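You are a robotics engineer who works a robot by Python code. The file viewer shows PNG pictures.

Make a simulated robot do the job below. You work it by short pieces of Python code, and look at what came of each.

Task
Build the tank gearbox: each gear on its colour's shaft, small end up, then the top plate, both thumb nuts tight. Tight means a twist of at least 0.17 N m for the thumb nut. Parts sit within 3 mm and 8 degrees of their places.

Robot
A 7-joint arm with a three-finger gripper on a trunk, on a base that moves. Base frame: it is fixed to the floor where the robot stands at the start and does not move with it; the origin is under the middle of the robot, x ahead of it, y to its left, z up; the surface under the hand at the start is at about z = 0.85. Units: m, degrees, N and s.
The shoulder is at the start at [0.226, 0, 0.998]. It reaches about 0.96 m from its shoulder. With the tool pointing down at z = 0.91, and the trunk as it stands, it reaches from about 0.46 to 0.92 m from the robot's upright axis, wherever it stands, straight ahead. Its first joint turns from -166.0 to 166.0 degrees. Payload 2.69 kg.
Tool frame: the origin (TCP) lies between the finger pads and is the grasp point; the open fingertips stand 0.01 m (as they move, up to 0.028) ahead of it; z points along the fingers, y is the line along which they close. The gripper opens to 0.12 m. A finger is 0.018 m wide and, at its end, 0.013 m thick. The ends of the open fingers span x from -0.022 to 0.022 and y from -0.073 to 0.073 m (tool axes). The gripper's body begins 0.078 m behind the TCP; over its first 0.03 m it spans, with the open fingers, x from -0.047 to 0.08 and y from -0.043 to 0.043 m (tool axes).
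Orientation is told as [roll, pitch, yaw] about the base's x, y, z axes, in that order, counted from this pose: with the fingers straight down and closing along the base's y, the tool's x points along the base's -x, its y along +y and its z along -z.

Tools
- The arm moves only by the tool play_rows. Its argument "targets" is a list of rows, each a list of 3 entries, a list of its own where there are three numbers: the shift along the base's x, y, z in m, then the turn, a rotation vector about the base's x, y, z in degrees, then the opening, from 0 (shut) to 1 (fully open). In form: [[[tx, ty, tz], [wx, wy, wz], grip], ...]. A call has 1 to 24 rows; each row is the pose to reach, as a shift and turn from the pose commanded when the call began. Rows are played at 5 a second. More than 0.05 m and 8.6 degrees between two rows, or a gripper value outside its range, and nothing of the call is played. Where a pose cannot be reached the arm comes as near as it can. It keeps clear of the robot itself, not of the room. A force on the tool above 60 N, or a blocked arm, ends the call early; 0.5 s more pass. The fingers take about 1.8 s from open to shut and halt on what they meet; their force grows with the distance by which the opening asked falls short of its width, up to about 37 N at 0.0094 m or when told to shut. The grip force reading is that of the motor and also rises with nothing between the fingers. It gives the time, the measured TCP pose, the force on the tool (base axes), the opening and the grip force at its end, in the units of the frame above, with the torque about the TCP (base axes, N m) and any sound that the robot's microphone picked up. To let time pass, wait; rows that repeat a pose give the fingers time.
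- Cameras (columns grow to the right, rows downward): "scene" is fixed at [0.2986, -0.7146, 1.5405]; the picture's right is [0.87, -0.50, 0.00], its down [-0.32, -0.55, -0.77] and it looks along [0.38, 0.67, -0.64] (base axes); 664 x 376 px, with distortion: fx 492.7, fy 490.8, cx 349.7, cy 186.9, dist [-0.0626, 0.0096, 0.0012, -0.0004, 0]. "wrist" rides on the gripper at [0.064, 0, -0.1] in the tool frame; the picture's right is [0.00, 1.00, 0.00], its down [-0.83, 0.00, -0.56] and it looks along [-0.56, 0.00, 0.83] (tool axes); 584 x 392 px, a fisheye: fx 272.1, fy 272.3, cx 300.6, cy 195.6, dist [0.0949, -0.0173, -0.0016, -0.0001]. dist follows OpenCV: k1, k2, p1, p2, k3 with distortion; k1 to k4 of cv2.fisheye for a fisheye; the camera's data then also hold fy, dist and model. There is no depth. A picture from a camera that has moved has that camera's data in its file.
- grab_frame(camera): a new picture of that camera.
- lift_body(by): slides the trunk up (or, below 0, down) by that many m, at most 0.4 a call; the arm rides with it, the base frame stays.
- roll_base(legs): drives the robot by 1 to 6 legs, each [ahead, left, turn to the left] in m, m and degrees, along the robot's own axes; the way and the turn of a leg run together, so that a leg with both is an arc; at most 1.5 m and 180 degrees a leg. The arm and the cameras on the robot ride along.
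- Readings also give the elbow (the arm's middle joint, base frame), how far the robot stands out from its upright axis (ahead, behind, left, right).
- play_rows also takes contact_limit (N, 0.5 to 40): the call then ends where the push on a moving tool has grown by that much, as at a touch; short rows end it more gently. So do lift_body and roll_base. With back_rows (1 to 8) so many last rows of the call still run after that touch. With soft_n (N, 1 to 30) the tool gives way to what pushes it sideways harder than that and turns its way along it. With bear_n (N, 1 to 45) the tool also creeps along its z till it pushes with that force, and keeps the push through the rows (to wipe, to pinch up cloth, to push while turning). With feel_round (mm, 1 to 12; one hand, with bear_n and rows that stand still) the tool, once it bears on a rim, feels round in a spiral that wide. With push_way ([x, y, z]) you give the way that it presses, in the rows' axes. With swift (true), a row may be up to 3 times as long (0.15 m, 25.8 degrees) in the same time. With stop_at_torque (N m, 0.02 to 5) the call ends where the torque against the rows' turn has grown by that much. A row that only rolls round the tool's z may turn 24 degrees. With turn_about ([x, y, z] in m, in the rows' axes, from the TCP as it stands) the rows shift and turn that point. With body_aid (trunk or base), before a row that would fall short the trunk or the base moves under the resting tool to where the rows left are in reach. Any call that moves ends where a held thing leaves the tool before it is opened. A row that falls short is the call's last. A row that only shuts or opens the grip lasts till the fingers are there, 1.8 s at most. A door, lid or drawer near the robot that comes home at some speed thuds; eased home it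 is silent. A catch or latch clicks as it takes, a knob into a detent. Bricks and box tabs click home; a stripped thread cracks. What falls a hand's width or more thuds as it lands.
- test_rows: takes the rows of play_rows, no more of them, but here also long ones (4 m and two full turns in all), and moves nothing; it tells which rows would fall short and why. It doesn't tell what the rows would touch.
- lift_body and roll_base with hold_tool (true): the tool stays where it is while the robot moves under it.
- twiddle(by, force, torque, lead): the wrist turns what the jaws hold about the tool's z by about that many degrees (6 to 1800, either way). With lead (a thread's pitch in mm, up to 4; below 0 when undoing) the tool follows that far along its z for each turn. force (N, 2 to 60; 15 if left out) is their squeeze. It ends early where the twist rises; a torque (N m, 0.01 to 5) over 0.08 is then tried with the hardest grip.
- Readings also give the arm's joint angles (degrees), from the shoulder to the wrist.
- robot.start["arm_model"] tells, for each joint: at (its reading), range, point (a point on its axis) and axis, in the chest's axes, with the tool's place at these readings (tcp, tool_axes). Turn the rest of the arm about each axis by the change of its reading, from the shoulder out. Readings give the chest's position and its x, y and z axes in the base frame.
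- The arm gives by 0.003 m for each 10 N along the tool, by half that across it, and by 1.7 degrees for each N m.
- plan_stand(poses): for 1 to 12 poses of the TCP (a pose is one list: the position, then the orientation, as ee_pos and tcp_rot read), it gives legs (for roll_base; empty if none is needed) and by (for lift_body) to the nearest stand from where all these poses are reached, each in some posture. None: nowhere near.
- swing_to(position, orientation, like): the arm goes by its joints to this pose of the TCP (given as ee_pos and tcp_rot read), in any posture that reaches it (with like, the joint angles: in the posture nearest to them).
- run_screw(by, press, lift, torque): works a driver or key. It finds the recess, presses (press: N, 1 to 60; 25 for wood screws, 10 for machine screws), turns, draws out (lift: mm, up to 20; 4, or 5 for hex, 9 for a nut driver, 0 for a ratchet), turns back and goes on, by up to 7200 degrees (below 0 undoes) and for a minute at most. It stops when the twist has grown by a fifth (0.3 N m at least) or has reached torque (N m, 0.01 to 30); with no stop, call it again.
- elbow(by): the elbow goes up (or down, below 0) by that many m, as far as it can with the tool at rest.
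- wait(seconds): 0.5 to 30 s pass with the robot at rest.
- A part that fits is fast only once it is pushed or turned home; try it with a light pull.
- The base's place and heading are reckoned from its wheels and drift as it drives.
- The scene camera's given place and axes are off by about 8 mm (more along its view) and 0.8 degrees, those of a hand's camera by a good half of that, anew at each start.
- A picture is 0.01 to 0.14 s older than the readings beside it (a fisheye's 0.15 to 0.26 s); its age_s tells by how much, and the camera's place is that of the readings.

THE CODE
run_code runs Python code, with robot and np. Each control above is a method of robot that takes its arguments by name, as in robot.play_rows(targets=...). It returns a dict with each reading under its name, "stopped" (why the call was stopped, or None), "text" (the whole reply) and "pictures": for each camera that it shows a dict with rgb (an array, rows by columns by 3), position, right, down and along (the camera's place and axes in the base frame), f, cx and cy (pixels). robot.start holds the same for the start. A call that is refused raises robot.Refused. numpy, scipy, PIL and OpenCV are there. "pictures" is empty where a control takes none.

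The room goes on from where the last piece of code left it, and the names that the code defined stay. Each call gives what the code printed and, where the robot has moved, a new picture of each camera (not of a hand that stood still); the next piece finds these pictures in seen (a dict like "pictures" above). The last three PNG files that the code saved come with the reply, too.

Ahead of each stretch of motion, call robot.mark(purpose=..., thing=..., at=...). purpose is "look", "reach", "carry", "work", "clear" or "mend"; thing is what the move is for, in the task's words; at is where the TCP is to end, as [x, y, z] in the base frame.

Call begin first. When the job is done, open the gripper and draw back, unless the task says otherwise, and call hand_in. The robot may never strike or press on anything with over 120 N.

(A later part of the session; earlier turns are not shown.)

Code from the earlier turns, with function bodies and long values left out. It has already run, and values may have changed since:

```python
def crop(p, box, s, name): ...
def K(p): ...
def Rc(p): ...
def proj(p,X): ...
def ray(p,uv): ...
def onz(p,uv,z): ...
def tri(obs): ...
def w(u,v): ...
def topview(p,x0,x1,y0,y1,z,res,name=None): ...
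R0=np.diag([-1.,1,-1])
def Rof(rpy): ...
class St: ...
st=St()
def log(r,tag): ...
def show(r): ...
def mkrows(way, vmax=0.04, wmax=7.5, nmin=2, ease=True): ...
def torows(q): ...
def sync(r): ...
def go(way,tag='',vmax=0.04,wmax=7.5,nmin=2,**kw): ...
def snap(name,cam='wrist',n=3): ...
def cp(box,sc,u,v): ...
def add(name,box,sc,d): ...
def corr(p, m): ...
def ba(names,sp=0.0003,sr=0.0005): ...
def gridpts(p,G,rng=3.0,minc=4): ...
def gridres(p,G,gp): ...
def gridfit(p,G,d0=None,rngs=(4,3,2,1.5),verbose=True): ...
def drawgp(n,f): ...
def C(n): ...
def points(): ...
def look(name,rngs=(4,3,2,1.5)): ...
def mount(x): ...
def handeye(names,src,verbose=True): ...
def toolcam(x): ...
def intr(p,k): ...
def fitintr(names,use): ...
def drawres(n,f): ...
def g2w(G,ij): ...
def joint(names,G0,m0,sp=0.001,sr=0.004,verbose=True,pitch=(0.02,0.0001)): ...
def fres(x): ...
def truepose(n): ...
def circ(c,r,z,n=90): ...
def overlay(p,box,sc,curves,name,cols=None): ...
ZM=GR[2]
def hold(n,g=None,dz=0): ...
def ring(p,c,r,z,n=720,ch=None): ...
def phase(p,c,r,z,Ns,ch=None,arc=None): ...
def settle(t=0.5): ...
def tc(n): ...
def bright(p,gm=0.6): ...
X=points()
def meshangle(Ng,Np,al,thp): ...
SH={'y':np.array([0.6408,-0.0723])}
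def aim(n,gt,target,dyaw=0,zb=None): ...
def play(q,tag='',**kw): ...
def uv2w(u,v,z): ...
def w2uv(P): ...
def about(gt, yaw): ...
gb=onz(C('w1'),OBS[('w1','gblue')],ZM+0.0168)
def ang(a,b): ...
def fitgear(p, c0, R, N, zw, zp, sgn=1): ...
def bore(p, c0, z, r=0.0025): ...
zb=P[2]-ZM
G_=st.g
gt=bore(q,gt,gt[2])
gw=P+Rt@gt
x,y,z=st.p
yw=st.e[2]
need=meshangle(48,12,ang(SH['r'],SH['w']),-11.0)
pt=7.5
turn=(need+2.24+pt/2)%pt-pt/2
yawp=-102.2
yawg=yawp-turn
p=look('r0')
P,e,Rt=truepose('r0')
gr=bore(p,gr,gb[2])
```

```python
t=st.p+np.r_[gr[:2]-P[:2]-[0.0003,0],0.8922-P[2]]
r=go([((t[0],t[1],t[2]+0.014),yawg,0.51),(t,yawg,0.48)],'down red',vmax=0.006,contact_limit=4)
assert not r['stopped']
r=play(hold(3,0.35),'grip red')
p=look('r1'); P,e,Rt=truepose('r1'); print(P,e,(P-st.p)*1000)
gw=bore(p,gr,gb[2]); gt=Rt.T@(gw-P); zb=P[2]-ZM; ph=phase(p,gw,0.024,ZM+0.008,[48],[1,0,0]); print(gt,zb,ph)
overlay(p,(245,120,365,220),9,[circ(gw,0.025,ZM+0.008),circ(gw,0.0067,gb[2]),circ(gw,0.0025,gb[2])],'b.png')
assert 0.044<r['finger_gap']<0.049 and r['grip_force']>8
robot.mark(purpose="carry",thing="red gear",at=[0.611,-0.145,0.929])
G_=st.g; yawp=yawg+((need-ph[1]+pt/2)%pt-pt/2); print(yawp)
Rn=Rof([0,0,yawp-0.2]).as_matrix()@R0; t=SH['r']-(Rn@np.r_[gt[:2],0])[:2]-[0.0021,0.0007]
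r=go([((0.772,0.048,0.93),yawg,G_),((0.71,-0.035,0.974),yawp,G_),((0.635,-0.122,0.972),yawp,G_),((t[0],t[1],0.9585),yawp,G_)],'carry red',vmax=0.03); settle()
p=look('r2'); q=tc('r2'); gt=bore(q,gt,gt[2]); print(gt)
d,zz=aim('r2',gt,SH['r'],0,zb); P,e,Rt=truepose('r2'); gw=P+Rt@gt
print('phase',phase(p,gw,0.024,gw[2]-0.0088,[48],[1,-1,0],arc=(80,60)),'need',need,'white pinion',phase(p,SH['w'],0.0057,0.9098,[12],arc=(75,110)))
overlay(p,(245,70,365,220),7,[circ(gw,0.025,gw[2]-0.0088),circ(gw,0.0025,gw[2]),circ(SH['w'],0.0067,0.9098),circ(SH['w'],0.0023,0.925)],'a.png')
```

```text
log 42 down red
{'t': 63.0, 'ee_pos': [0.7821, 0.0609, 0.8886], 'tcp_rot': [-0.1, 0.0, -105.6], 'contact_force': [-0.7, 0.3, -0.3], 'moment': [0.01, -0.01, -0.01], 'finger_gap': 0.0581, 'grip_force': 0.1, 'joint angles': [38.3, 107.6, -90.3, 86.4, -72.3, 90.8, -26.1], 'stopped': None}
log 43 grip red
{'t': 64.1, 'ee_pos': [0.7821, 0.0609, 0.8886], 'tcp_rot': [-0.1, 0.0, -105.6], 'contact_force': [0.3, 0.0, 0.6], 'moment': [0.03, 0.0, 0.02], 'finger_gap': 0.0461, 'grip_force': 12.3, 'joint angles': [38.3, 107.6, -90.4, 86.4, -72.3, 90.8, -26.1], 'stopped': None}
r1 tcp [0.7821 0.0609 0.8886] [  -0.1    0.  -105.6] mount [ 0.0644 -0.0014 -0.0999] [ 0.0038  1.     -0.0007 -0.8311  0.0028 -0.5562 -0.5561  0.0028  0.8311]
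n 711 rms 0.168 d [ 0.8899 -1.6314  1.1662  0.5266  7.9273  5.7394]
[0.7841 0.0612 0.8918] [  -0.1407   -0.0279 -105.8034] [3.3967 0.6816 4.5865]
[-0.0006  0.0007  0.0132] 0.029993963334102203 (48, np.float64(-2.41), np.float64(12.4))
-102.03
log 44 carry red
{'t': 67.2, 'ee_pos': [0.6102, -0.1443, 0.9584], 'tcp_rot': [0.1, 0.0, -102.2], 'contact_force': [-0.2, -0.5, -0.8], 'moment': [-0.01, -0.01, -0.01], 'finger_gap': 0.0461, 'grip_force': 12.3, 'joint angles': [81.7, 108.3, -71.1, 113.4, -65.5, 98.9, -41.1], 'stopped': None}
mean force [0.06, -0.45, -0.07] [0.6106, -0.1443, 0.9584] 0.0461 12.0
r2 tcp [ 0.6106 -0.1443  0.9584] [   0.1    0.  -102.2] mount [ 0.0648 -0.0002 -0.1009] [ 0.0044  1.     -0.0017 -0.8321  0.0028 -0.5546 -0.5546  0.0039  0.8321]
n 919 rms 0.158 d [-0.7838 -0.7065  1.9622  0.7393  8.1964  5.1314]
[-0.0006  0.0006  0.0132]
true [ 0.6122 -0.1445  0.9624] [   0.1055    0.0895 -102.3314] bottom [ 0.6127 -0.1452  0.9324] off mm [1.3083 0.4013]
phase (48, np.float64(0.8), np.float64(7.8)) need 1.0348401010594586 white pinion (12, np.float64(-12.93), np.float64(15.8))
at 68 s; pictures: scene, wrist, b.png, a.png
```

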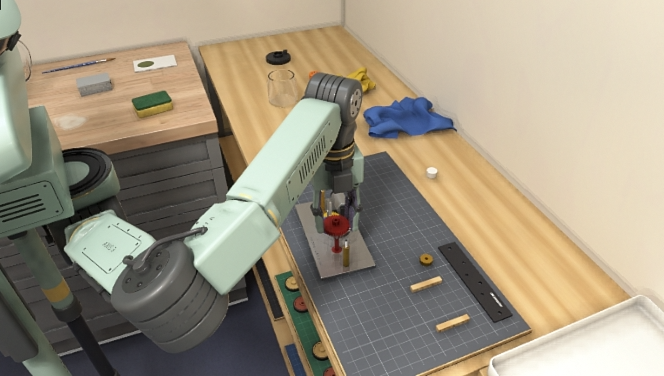

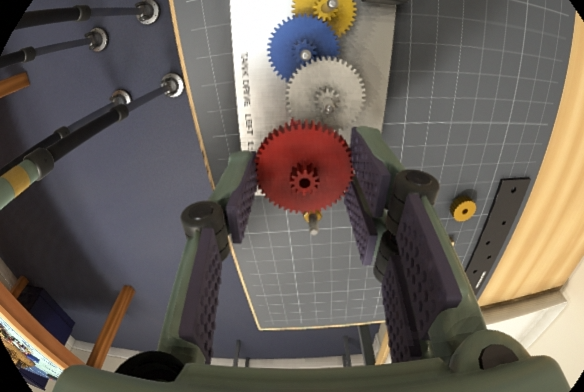

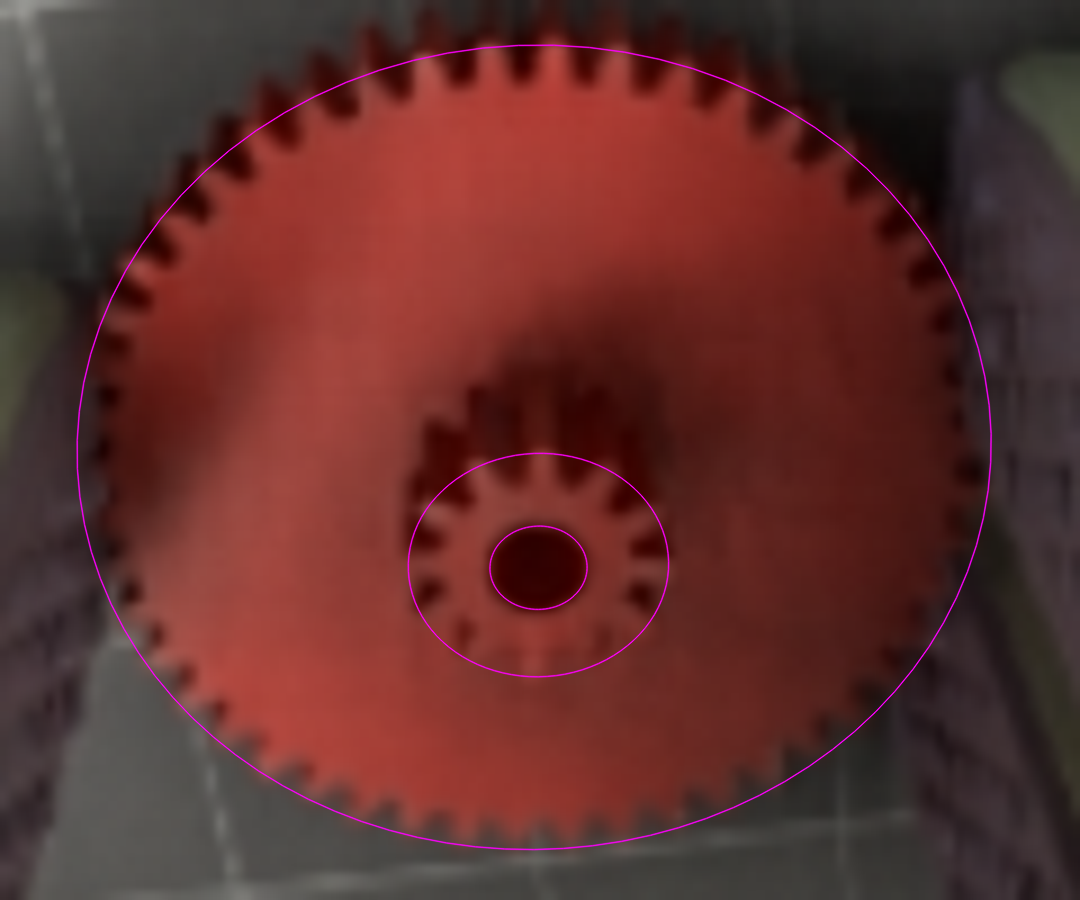

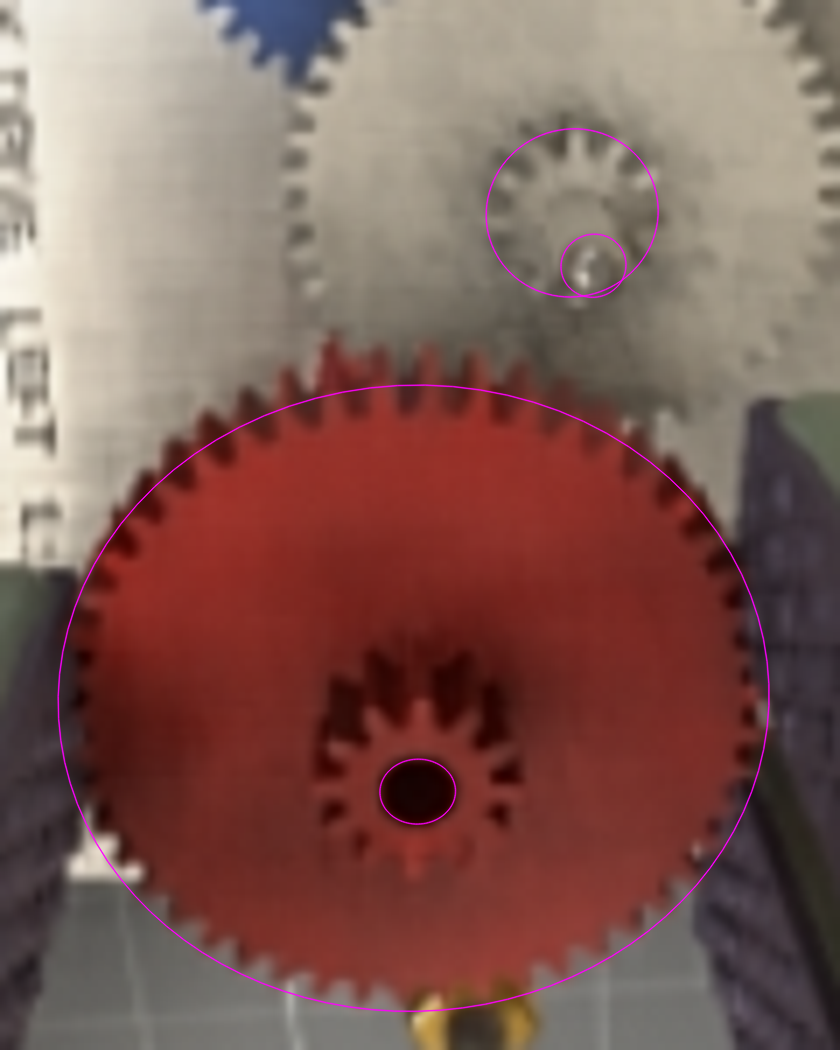

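```python
x,y,z=st.p[0]+0.0013,st.p[1]+0.0002,st.p[2]
r=go([((x,y,z-0.003),yawp+0.4,G_),((x,y,z-0.034),yawp+0.4,G_)],'seat red',vmax=0.003,contact_limit=6); settle()
p=look('r3'); d,zz=aim('r3',gt,SH['r'],0,zb); P,e,Rt=truepose('r3'); gw=P+Rt@gt
overlay(bright(p,0.8),(245,90,365,260),7,[circ(gw,0.025,gw[2]-0.0088),circ(gw,0.0067,gw[2])],'a.png')
```

```text
log 46 seat red
{'t': 71.0, 'ee_pos': [0.6136, -0.143, 0.93], 'tcp_rot': [-0.1, 0.1, -101.7], 'contact_force': [-2.6, 1.6, 0.2], 'moment': [0.02, 0.04, 0.0], 'finger_gap': 0.0461, 'grip_force': 12.4, 'joint angles': [81.6, 106.2, -74.1, 115.4, -68.4, 96.7, -41.0], 'stopped': "stopped in row 14: the force on the tool changed by as much as was asked; the commanded pose now lies on the row's line, as far along as the tool got"}
mean force [-2.92, 1.77, 0.16] [0.6136, -0.143, 0.93] 0.0461 12.8
r3 tcp [ 0.6136 -0.143   0.93  ] [  -0.1    0.1 -101.7] mount [ 0.063  -0.0005 -0.0984] [ 0.0049  1.     -0.0014 -0.8319  0.0033 -0.5549 -0.5549  0.0039  0.8319]
n 900 rms 0.152 d [-1.6125 -0.4808  0.6203 -0.1363  9.7816  6.4173]
true [ 0.614  -0.1443  0.9328] [   0.0045    0.1183 -101.815 ] bottom [ 0.6145 -0.145   0.9028] off mm [-0.4605  0.1814]
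at 71 s; pictures: scene, wrist, a.png
```

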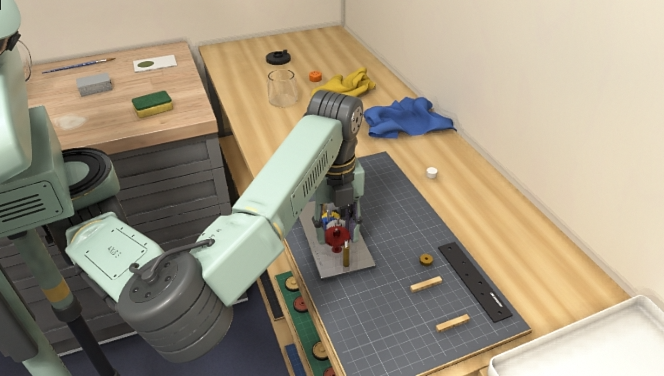

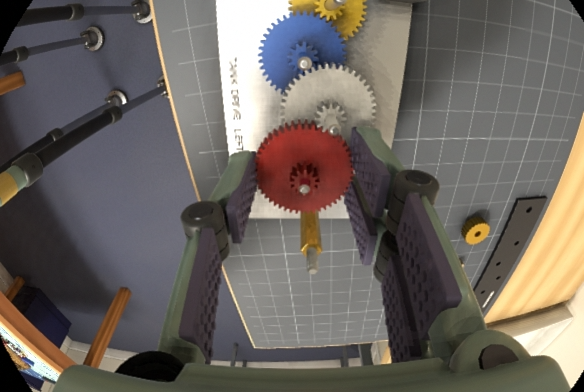

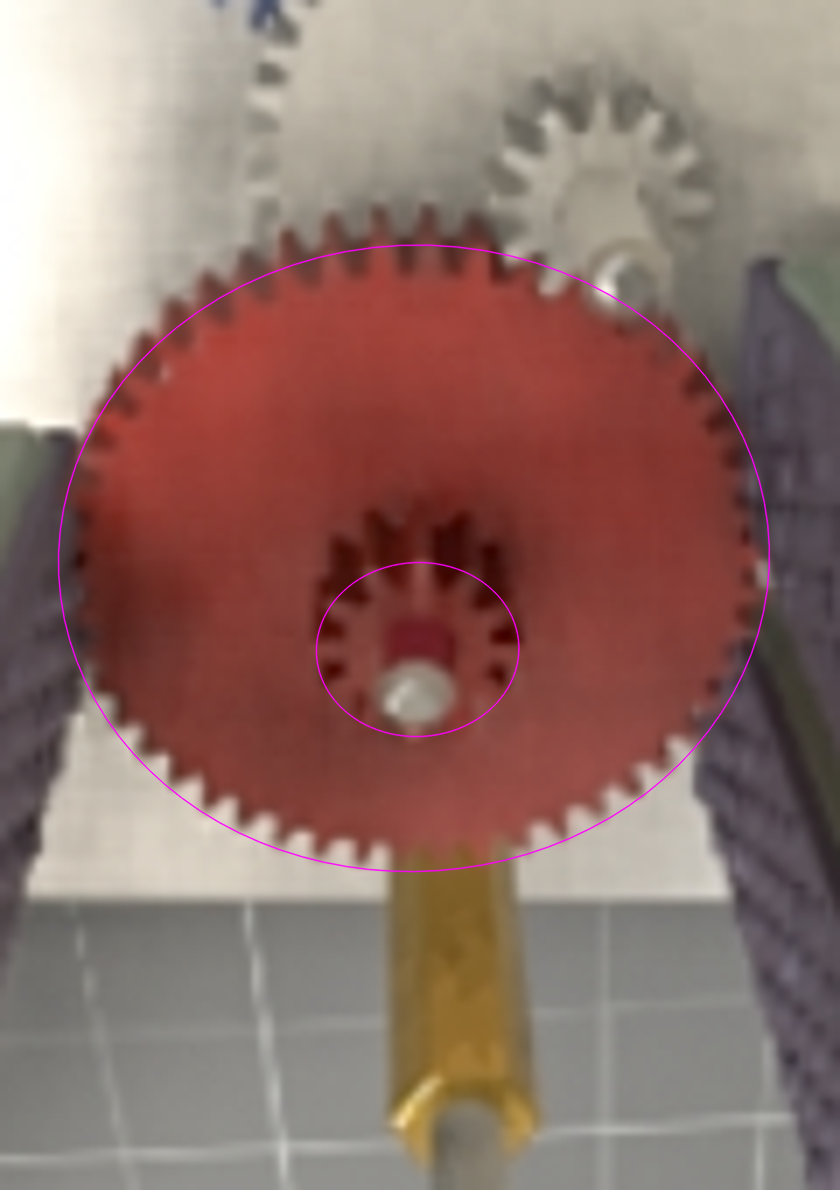

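```python
robot.mark(purpose="clear",thing="red gear",at=[float(st.p[0]),float(st.p[1]),0.972])
x,y,z=st.p; yw=st.e[2]
r=play(hold(1,0.455),'release red')
r=go([((x,y,z+0.018),yw,0.46),((x+0.003,y-0.002,0.974),yw,0.46)],'lift',vmax=0.022)
p=look('r4')
overlay(bright(p,0.8),(235,0,365,260),5,[circ(SH['r'],0.025,0.910),circ(SH['w'],0.023,0.901),circ(SH['b'],0.021,0.8916),circ(SH['y'],0.019,0.8823)]+[circ(SH[k],0.0023,0.925) for k in 'ybwr']+[circ(X['p2'],0.003,0.9355)],'a.png')
topview(C('y2'),0.66,0.84,-0.44,-0.22,ZM+0.004,0.0002,'b.png'); topview(C('h0'),0.66,0.84,-0.44,-0.22,ZM+0.004,0.0002,'c.png');
```

```text
log 48 release red
{'t': 72.0, 'ee_pos': [0.6134, -0.1449, 0.9287], 'tcp_rot': [-0.1, 0.1, -101.7], 'contact_force': [0.2, -0.2, 0.2], 'moment': [0.01, 0.04, -0.01], 'finger_gap': 0.0548, 'grip_force': 0.1, 'joint angles': [81.5, 106.2, -74.2, 115.2, -68.4, 96.7, -41.1], 'stopped': None}
log 49 lift
{'t': 73.4, 'ee_pos': [0.6174, -0.1461, 0.973], 'tcp_rot': [0.0, 0.1, -101.6], 'contact_force': [0.7, -0.3, -0.3], 'moment': [0.0, 0.0, -0.01], 'finger_gap': 0.0548, 'grip_force': 0.1, 'joint angles': [80.8, 109.0, -70.3, 111.0, -64.7, 100.3, -42.5], 'stopped': None}
r4 tcp [ 0.6174 -0.1461  0.973 ] [   0.     0.1 -101.6] mount [ 0.0659 -0.0007 -0.0993] [ 0.0036  1.     -0.0025 -0.8306  0.0016 -0.5568 -0.5568  0.004   0.8306]
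n 942 rms 0.164 d [-1.8344  0.5515  2.8278  2.7006  7.9935  5.2945]
at 73 s; pictures: scene, wrist, a.png, b.png, c.png
```

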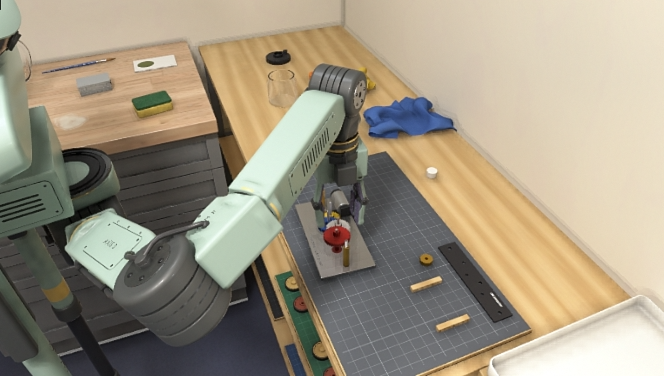

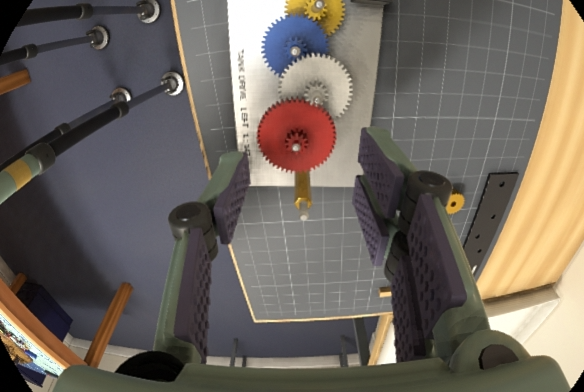

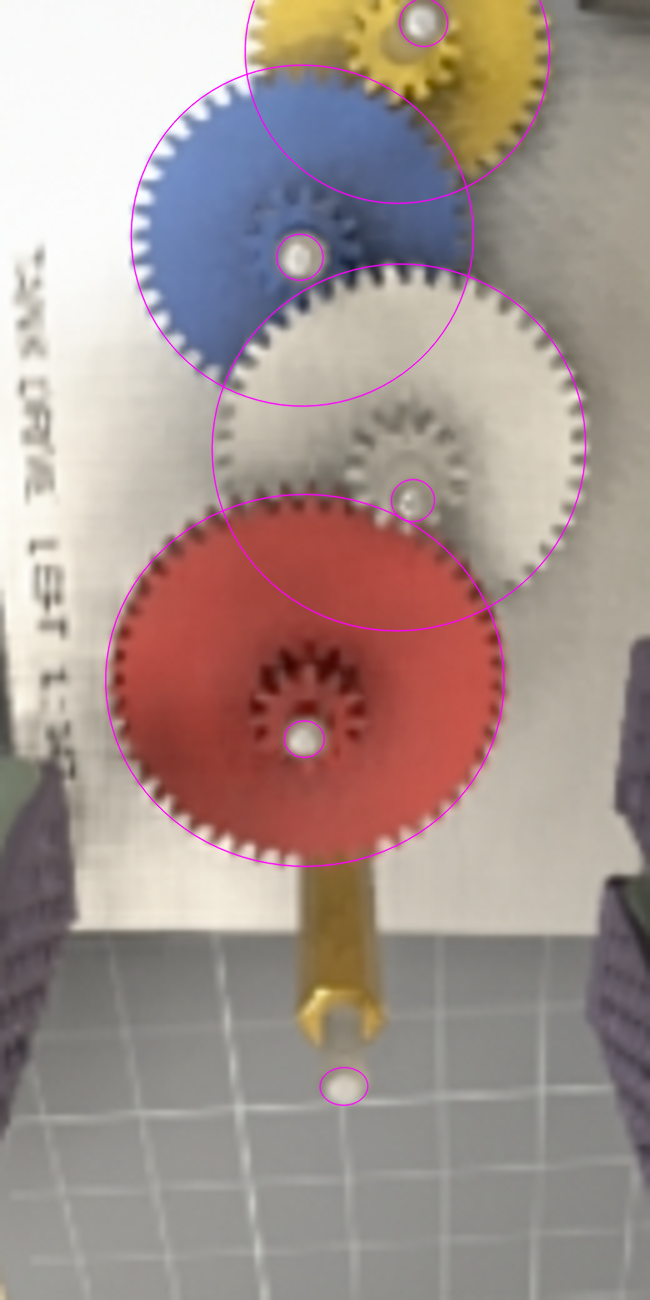

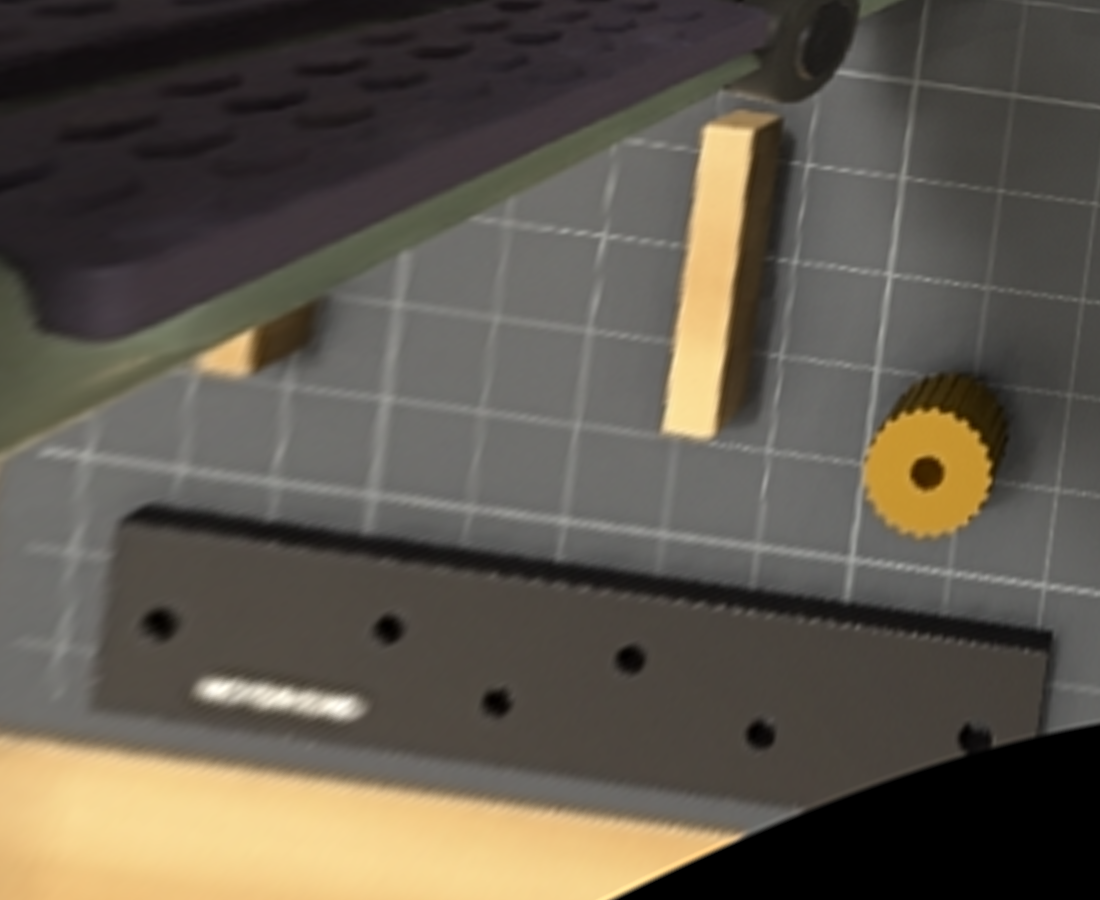

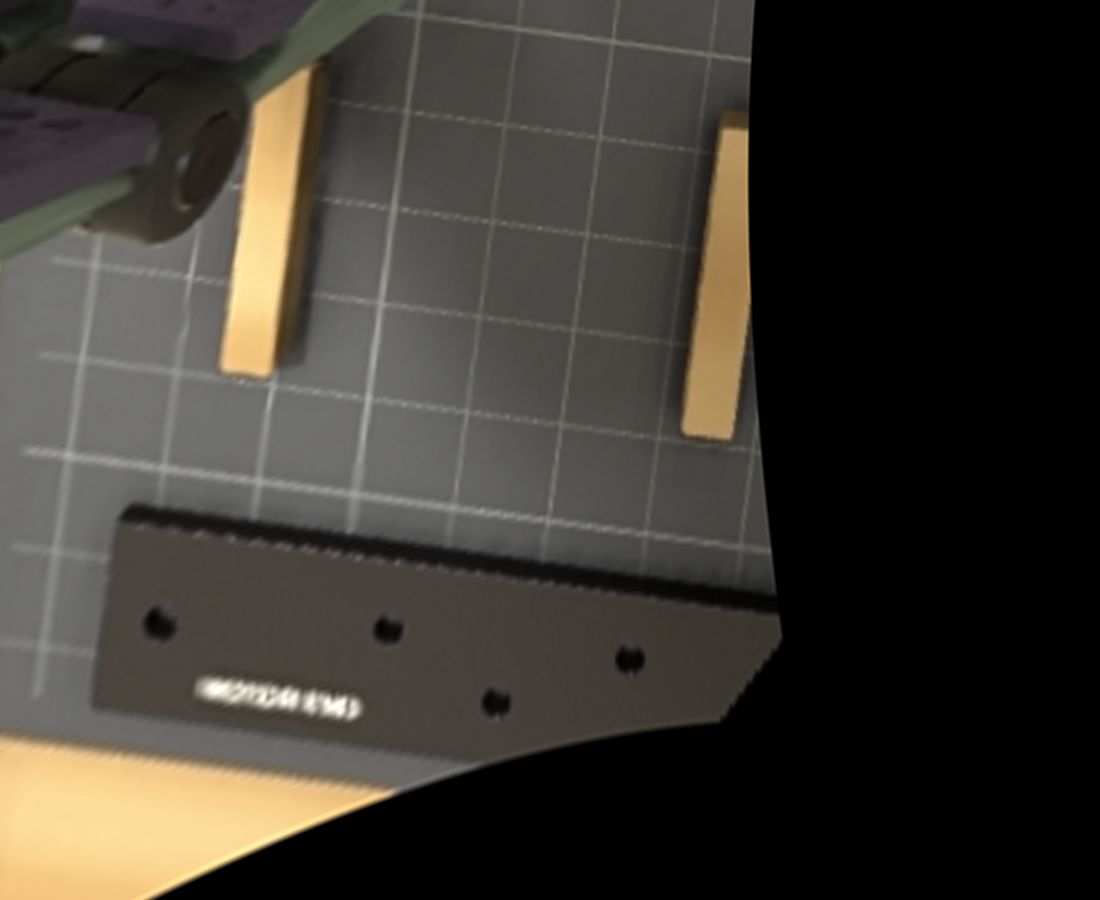

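```python
HP=np.array([[0.66+0.0002*r_,-0.44+0.0002*c_] for c_,r_ in [(160,624),(388,629),(496,703),(630,659),(761,734),(975,738)]])
TG=np.array([X['p1'][:2],SH['y'],SH['b'],SH['w'],SH['r'],X['p2'][:2]])
def fit2(A,B):
    a,b=A.mean(0),B.mean(0); H=(A-a).T@(B-b); th=np.arctan2(H[0,1]-H[1,0],H[0,0]+H[1,1]); R=np.array([[np.cos(th),-np.sin(th)],[np.sin(th),np.cos(th)]])
    return np.degrees(th),R,a,b,((A-a)@R.T+b-B)*1000
print(fit2(HP,TG)[0],fit2(HP,TG)[4]); print('other way',fit2(HP[::-1],TG)[4])
pc=(HP[0]+HP[5])/2; yawg=ang(HP[0],HP[5])-360+0.2; print(pc,yawg)
q=mkrows([((0.70,-0.23,0.985),-180,0.44),((0.785,-0.318,0.95),-262,0.42),((pc[0]-0.002,pc[1],0.912),yawg,0.42)],vmax=0.03,wmax=8.3)
print(len(q),robot.test_rows(targets=torows(q[1::2]))['text'])
```

```text
175.59407870215486 [[ 0.0633 -0.0599]
 [-0.0027  0.2099]
 [-0.1183  0.1107]
 [-0.0032 -0.0862]
 [ 0.1284 -0.0564]
 [-0.0675 -0.1181]]
other way [[-0.0312 -0.3866]
 [ 0.3186  2.6594]
 [-0.3491 -2.0113]
 [-0.2331 -2.208 ]
 [ 0.4519  2.3923]
 [-0.1572 -0.4459]]
[ 0.7962 -0.3265] -277.76271526348035
24 every row is in reach
at 73 s; pictures: scene, wrist
```

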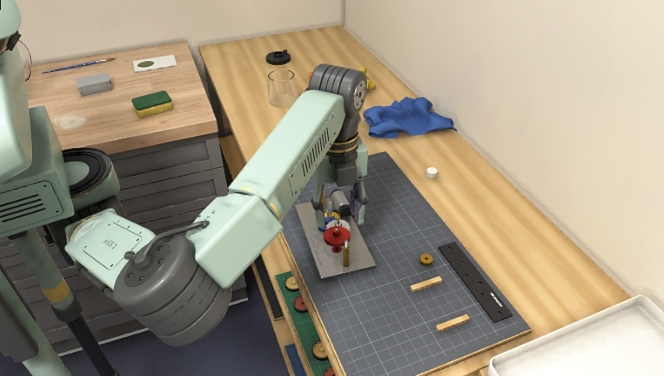

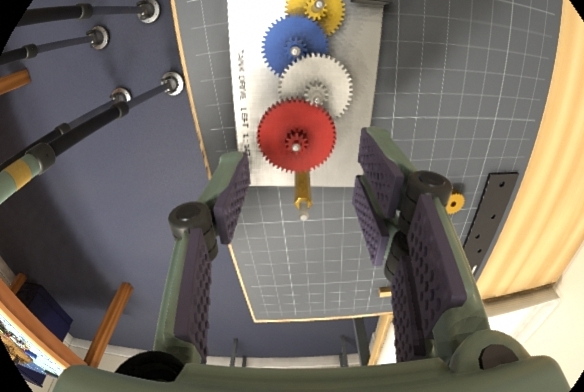

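```python
ax=(HP[0]-HP[5]); ax/=np.linalg.norm(ax); pg=pc+0.009*ax
robot.mark(purpose="reach",thing="top plate",at=[float(pg[0])-0.002,float(pg[1]),0.888])
q=mkrows([((0.70,-0.235,0.985),-180,0.44),((0.783,-0.326,0.95),-262,0.42),((pg[0]-0.002,pg[1],0.912),yawg,0.42)],vmax=0.03,wmax=8.3); print(len(q))
r=play(q,'over plate'); settle()
p=look('p0'); P,e,Rt=truepose('p0'); print(P,e,(P-st.p)*1000)
ZP=ZM+0.004
overlay(p,(230,0,380,320),4,[circ(h,0.003,ZP) for h in HP],'a.png')
```

```text
24
log 50 over plate
{'t': 78.6, 'ee_pos': [0.7932, -0.3372, 0.9125], 'tcp_rot': [0.4, -0.1, 82.3], 'contact_force': [0.4, -0.4, -0.6], 'moment': [-0.05, -0.01, -0.04], 'finger_gap': 0.0507, 'grip_force': 0.2, 'joint angles': [56.8, 110.8, -103.8, 52.5, -65.3, 92.6, 91.5], 'stopped': None}
mean force [-0.27, 0.24, 0.05] [0.7932, -0.3372, 0.9129] 0.0507 0.0
p0 tcp [ 0.7932 -0.3372  0.9129] [ 0.2  0.  82.3] mount [ 0.0635 -0.001  -0.0991] [ 0.0044  1.     -0.0025 -0.8303  0.0023 -0.5574 -0.5574  0.0045  0.8303]
n 914 rms 0.173 d [-2.8153 -2.4621  0.1982  1.9451  8.1911  6.6107]
[ 0.7942 -0.3384  0.9157] [   0.2974   -0.0291 -277.9032] [ 1.2281 -3.0131  3.6892]
at 79 s; pictures: scene, wrist, a.png
```

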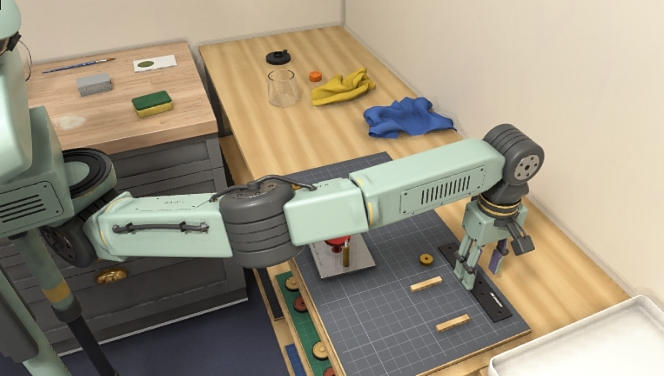

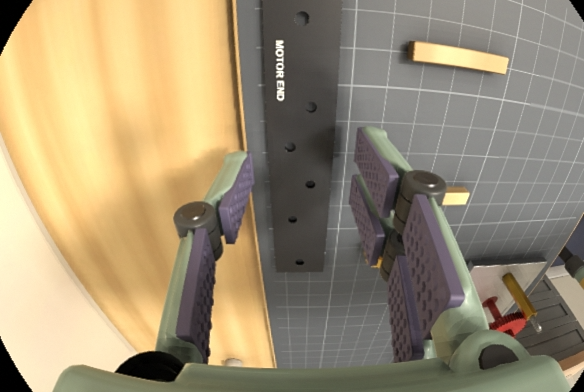

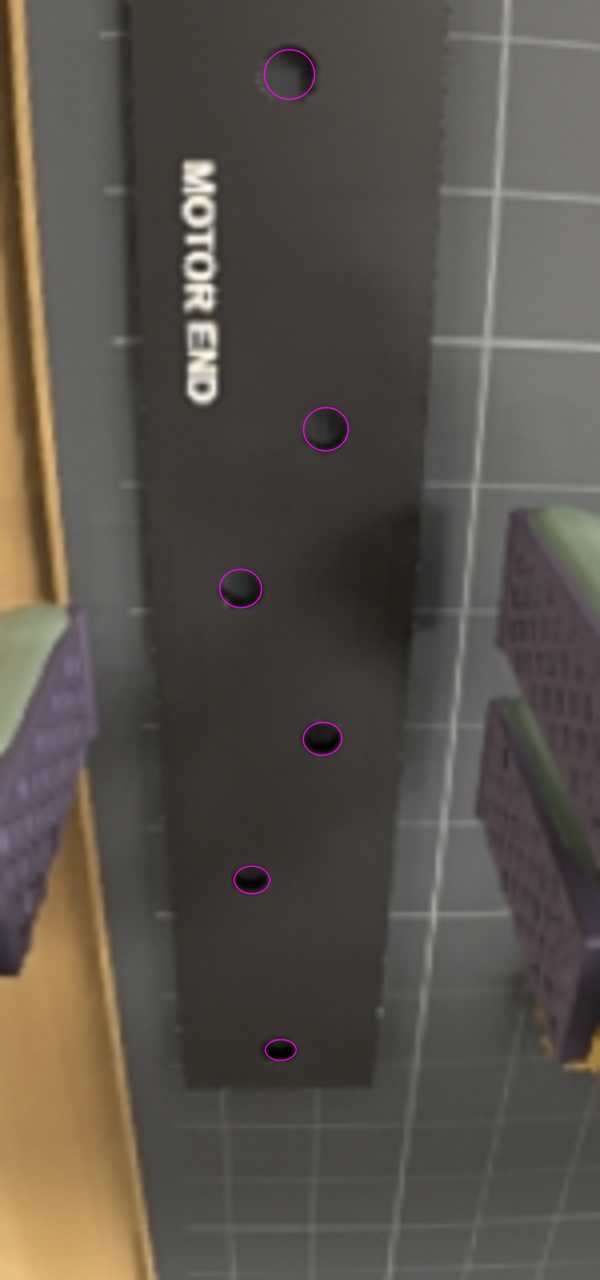

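```python
t=st.p+np.r_[0.0004,0.0003,0.8898-P[2]]
r=go([((t[0],t[1],t[2]+0.012),yawg,0.40,-0.25,0),((t[0],t[1],t[2]+0.003),yawg,0.38,-0.25,0)],'down plate',vmax=0.006,contact_limit=3)
assert not r['stopped']
r=go([((t[0],t[1],t[2]-0.001),yawg,0.38,-0.25,0)],'touch mat',vmax=0.001,contact_limit=2); settle()
p=look('p1'); P,e,Rt=truepose('p1'); print(P,e,(P-st.p)*1000)
overlay(p,(230,0,380,320),4,[circ(h,0.003,ZP) for h in HP],'a.png')
```

```text
log 52 down plate
{'t': 81.1, 'ee_pos': [0.7935, -0.3361, 0.8887], 'tcp_rot': [-0.2, 0.2, 82.3], 'contact_force': [0.0, -1.1, -0.3], 'moment': [0.01, -0.03, -0.02], 'finger_gap': 0.046, 'grip_force': 0.1, 'joint angles': [57.7, 109.4, -104.3, 55.2, -66.2, 89.8, 92.7], 'stopped': None}
log 53 touch mat
{'t': 82.3, 'ee_pos': [0.794, -0.3351, 0.8876], 'tcp_rot': [-0.1, 0.1, 82.3], 'contact_force': [0.5, 0.3, 0.6], 'moment': [0.02, 0.03, -0.01], 'finger_gap': 0.046, 'grip_force': 0.1, 'joint angles': [57.7, 109.4, -104.3, 55.2, -66.2, 89.8, 92.7], 'stopped': "stopped in row 4: the force on the tool changed by as much as was asked; the commanded pose now lies on the row's line, as far along as the tool got"}
mean force [-0.16, -0.03, 0.39] [0.794, -0.3351, 0.8876] 0.046 0.1
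p1 tcp [ 0.794  -0.3351  0.8876] [-0.2  0.2 82.3] mount [ 0.0647 -0.0007 -0.1   ] [ 0.0042  1.     -0.0012 -0.831   0.0029 -0.5562 -0.5562  0.0033  0.831 ]
n 671 rms 0.147 d [-3.7175 -2.1231  0.0123  0.2812  9.7292  6.2799]
[ 0.7954 -0.3374  0.8916] [  -0.1139    0.1539 -277.8491] [ 2.0287 -2.2494  4.0408]
at 83 s; pictures: scene, wrist, a.png
```

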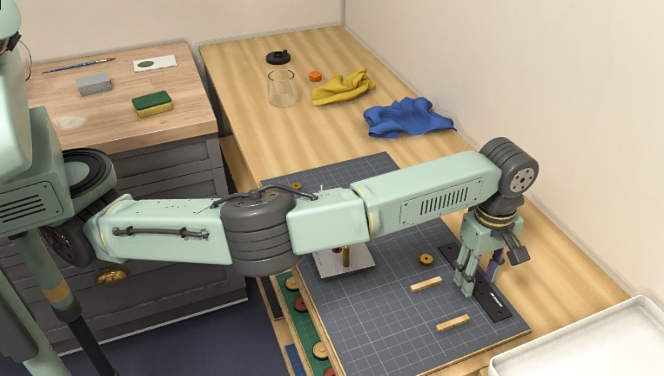

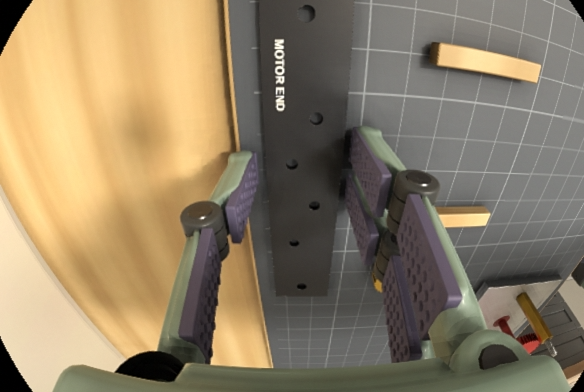

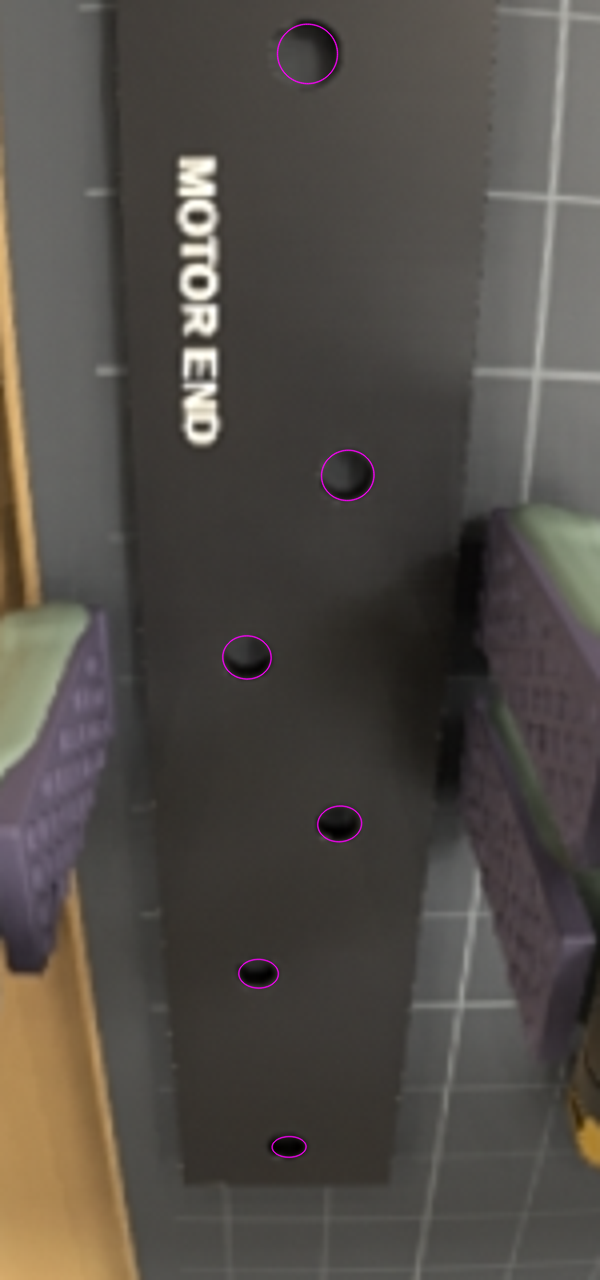

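```python
r=play(hold(3,0.258,0.0002),'grip plate')
p=look('p2'); P,e,Rt=truepose('p2'); print(P,e,(P-st.p)*1000)
overlay(p,(230,0,380,320),4,[circ(h,0.003,ZP) for h in HP],'a.png')
```

```text
log 55 grip plate
{'t': 84.0, 'ee_pos': [0.7939, -0.3351, 0.8879], 'tcp_rot': [-0.1, 0.2, 82.3], 'contact_force': [-0.2, 0.1, 0.5], 'moment': [0.0, 0.05, 0.02], 'finger_gap': 0.0382, 'grip_force': 24.9, 'joint angles': [57.7, 109.4, -104.3, 55.2, -66.2, 89.9, 92.7], 'stopped': None}
p2 tcp [ 0.7939 -0.3351  0.8879] [-0.1  0.2 82.3] mount [ 0.0648 -0.0006 -0.1   ] [ 0.0043  1.     -0.0003 -0.831   0.0034 -0.5562 -0.5562  0.0026  0.831 ]
n 668 rms 0.149 d [-3.6644 -2.1844  0.0999  0.119   9.8608  6.5247]
[ 0.7952 -0.3374  0.8918] [  -0.052     0.1443 -277.8546] [ 1.8817 -2.3156  4.0442]
at 84 s; pictures: scene, wrist, a.png
```

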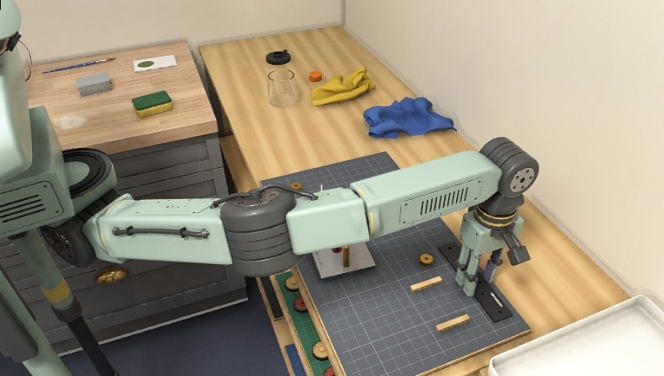

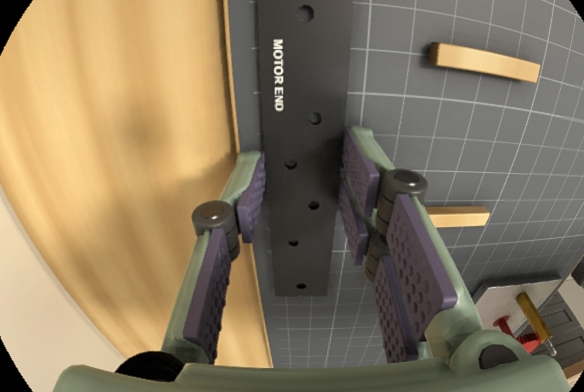

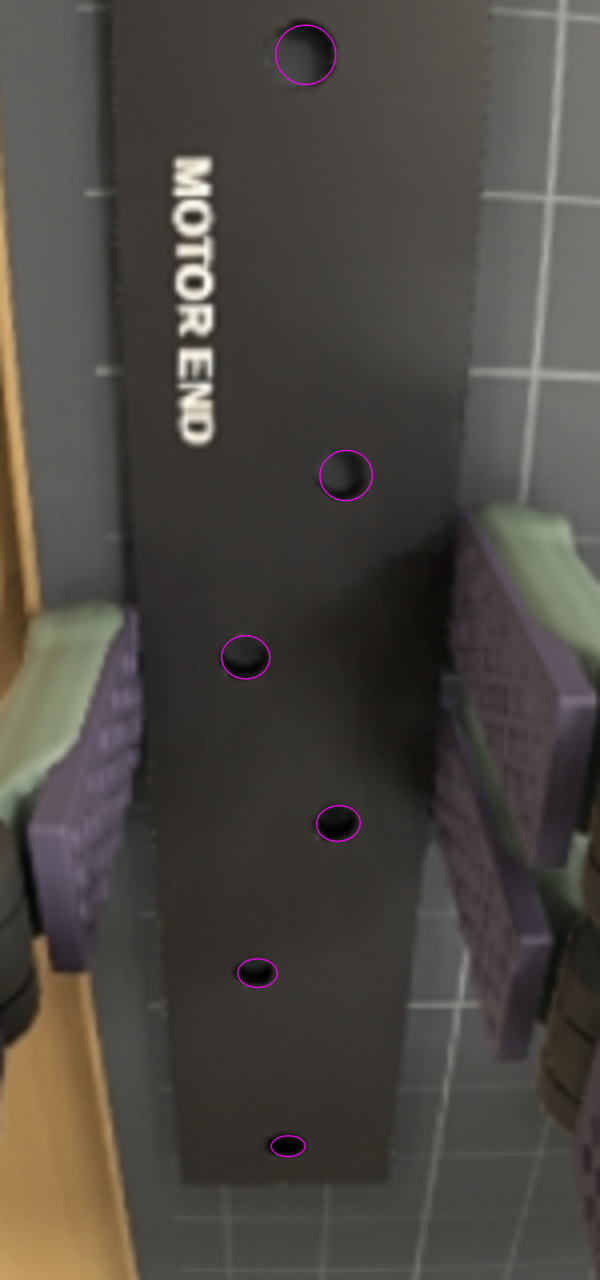

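```python
HT=(np.c_[HP,np.full(6,ZP)]-P)@Rt; print(HT*1000)
def plate_aim(n,HT):
    P,e,Rt=truepose(n); Hw=P+(HT+[0,0,0.004])@Rt.T
    th,R,a,b,res=fit2(Hw[:,:2],TG); newP=R@(P[:2]-a)+b
    print('true',P,e,'\nholes-targets mm',np.round((Hw[:,:2]-TG)*1000,2).tolist(),'z',Hw[:,2],'\nturn',th,'shift',(newP-P[:2])*1000)
    return newP,th,P,e
newP,th,P,e=plate_aim('p2',HT); yawp=st.e[2]+th
t=newP-[0.0018,-0.0002]; G_=st.g
robot.mark(purpose="carry",thing="top plate",at=[float(t[0]),float(t[1]),0.948])
x,y,z=st.p
q=mkrows([((x,y+0.001,z+0.025),yawg,G_,-0.2,0),((0.77,-0.30,0.975),-245,G_),((0.68,-0.17,0.985),-145,G_),((t[0],t[1],0.9695),yawp,G_)],vmax=0.02,wmax=8.3); print(len(q),yawp)
r=play(q[:3],'lift plate'); print(r['text'])
```

```text
[[ 71.2724   0.7166  26.176 ]
 [ 25.9618   5.9575  26.0571]
 [  2.5409  -5.7518  26.0087]
 [-22.806    6.628   25.9336]
 [-50.8112  -4.6508  25.8733]
 [-93.3206   0.4056  25.7616]]
true [ 0.7952 -0.3374  0.8918] [  -0.052     0.1443 -277.8546] 
holes-targets mm [[139.57, -381.37], [145.0, -290.11], [176.1, -248.21], [160.7, -194.21], [192.8, -143.01], [197.49, -57.65]] z [0.8618 0.8618 0.8618 0.8618 0.8618 0.8618] 
turn 175.59400085556973 shift [-165.7615  241.1565]
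31 -102.16871440791061
log 56 lift plate
{'t': 85.1, 'ee_pos': [0.7929, -0.3325, 0.9212], 'tcp_rot': [-0.1, 0.2, 82.7], 'contact_force': [0.2, -0.3, -0.7], 'moment': [0.02, -0.01, 0.01], 'finger_gap': 0.0382, 'grip_force': 24.9, 'joint angles': [56.8, 111.5, -103.3, 52.9, -65.2, 92.8, 91.4], 'stopped': None}
t: 85.1
ee_pos: [0.7929, -0.3325, 0.9212]
tcp_rot: [-0.1, 0.2, 82.7]
contact_force: [0.2, -0.3, -0.7]
moment: [0.02, -0.01, 0.01]
finger_gap: 0.0382
grip_force: 24.9
joint angles: [56.8, 111.5, -103.3, 52.9, -65.2, 92.8, 91.4]
elbow: [0.4384, -0.2625, 1.1209]
joints allow a turn about the tool's z of: [80.0, -260.0]
trunk travel left (down, up): [-0.576, 0.037]
robot x, y, heading: [0.0002, -0.0007, -0.1]
stands out: [0.839, 0.306, 0.306, 0.42]
chest position: [0.1267, 0.0003, 0.9982]
chest axes: [[1.0, 0.0, -0.0001], [0.0, 1.0, 0.0], [0.0001, 0.0, 1.0]]
at 85 s; pictures: scene, wrist
```

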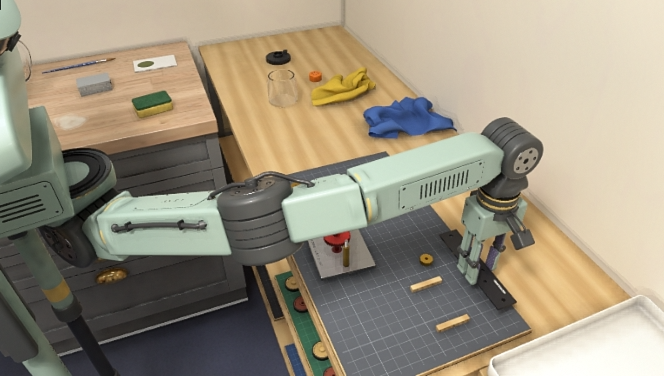

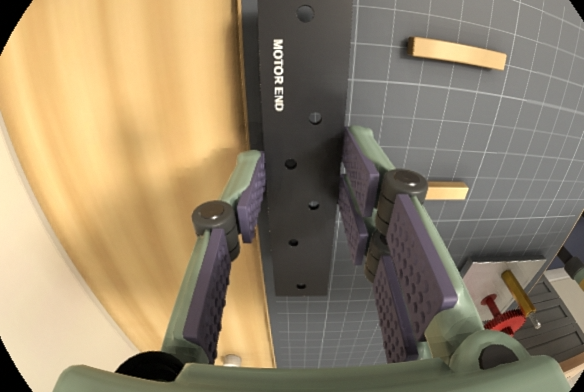

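```python
q=mkrows([((0.775,-0.305,0.972),-250,G_),((0.68,-0.17,0.985),-148,G_),((t[0],t[1],0.9695),yawp,G_)],vmax=0.04,wmax=8.3); print(len(q))
r=play(q,'carry plate'); settle()
p=look('p3'); newP,th,P,e=plate_aim('p3',HT)
q_=tc('p3')
overlay(bright(q_,0.7),(230,0,380,320),4,[circ(h,0.003,h[2]) for h in HT],'a.png')
overlay(bright(p,0.7),(230,0,380,320),4,[circ(h,0.003,z_) for h,z_ in zip(TG,[0.9355,.925,.925,.925,.925,0.9355])],'b.png')
```

```text
24
log 57 carry plate
{'t': 90.4, 'ee_pos': [0.6295, -0.0955, 0.9697], 'tcp_rot': [0.0, -0.2, -102.1], 'contact_force': [-0.2, -0.2, -0.7], 'moment': [0.01, -0.01, 0.03], 'finger_gap': 0.0382, 'grip_force': 24.8, 'joint angles': [72.7, 106.3, -68.6, 111.7, -66.5, 102.9, -33.2], 'stopped': None}
mean force [-0.52, -0.02, 0.01] [0.6293, -0.0958, 0.9693] 0.0382 24.9
p3 tcp [ 0.6293 -0.0958  0.9693] [   0.1   -0.2 -102.1] mount [ 0.064   0.0003 -0.1008] [ 0.0021  1.      0.001  -0.8307  0.0023 -0.5566 -0.5566  0.0003  0.8307]
n 935 rms 0.14 d [-1.7828 -1.1163  1.5354  1.9646  9.1331  5.6628]
true [ 0.63   -0.0961  0.9734] [   0.0144   -0.1792 -102.3611] 
holes-targets mm [[0.75, -0.11], [0.61, 0.16], [0.45, 0.09], [0.52, -0.12], [0.61, -0.06], [0.34, -0.12]] z [0.943  0.9433 0.9434 0.9435 0.9437 0.9439] 
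turn 0.10068926692021932 shift [-0.5662  0.0296]
at 91 s; pictures: scene, wrist, a.png, b.png
```

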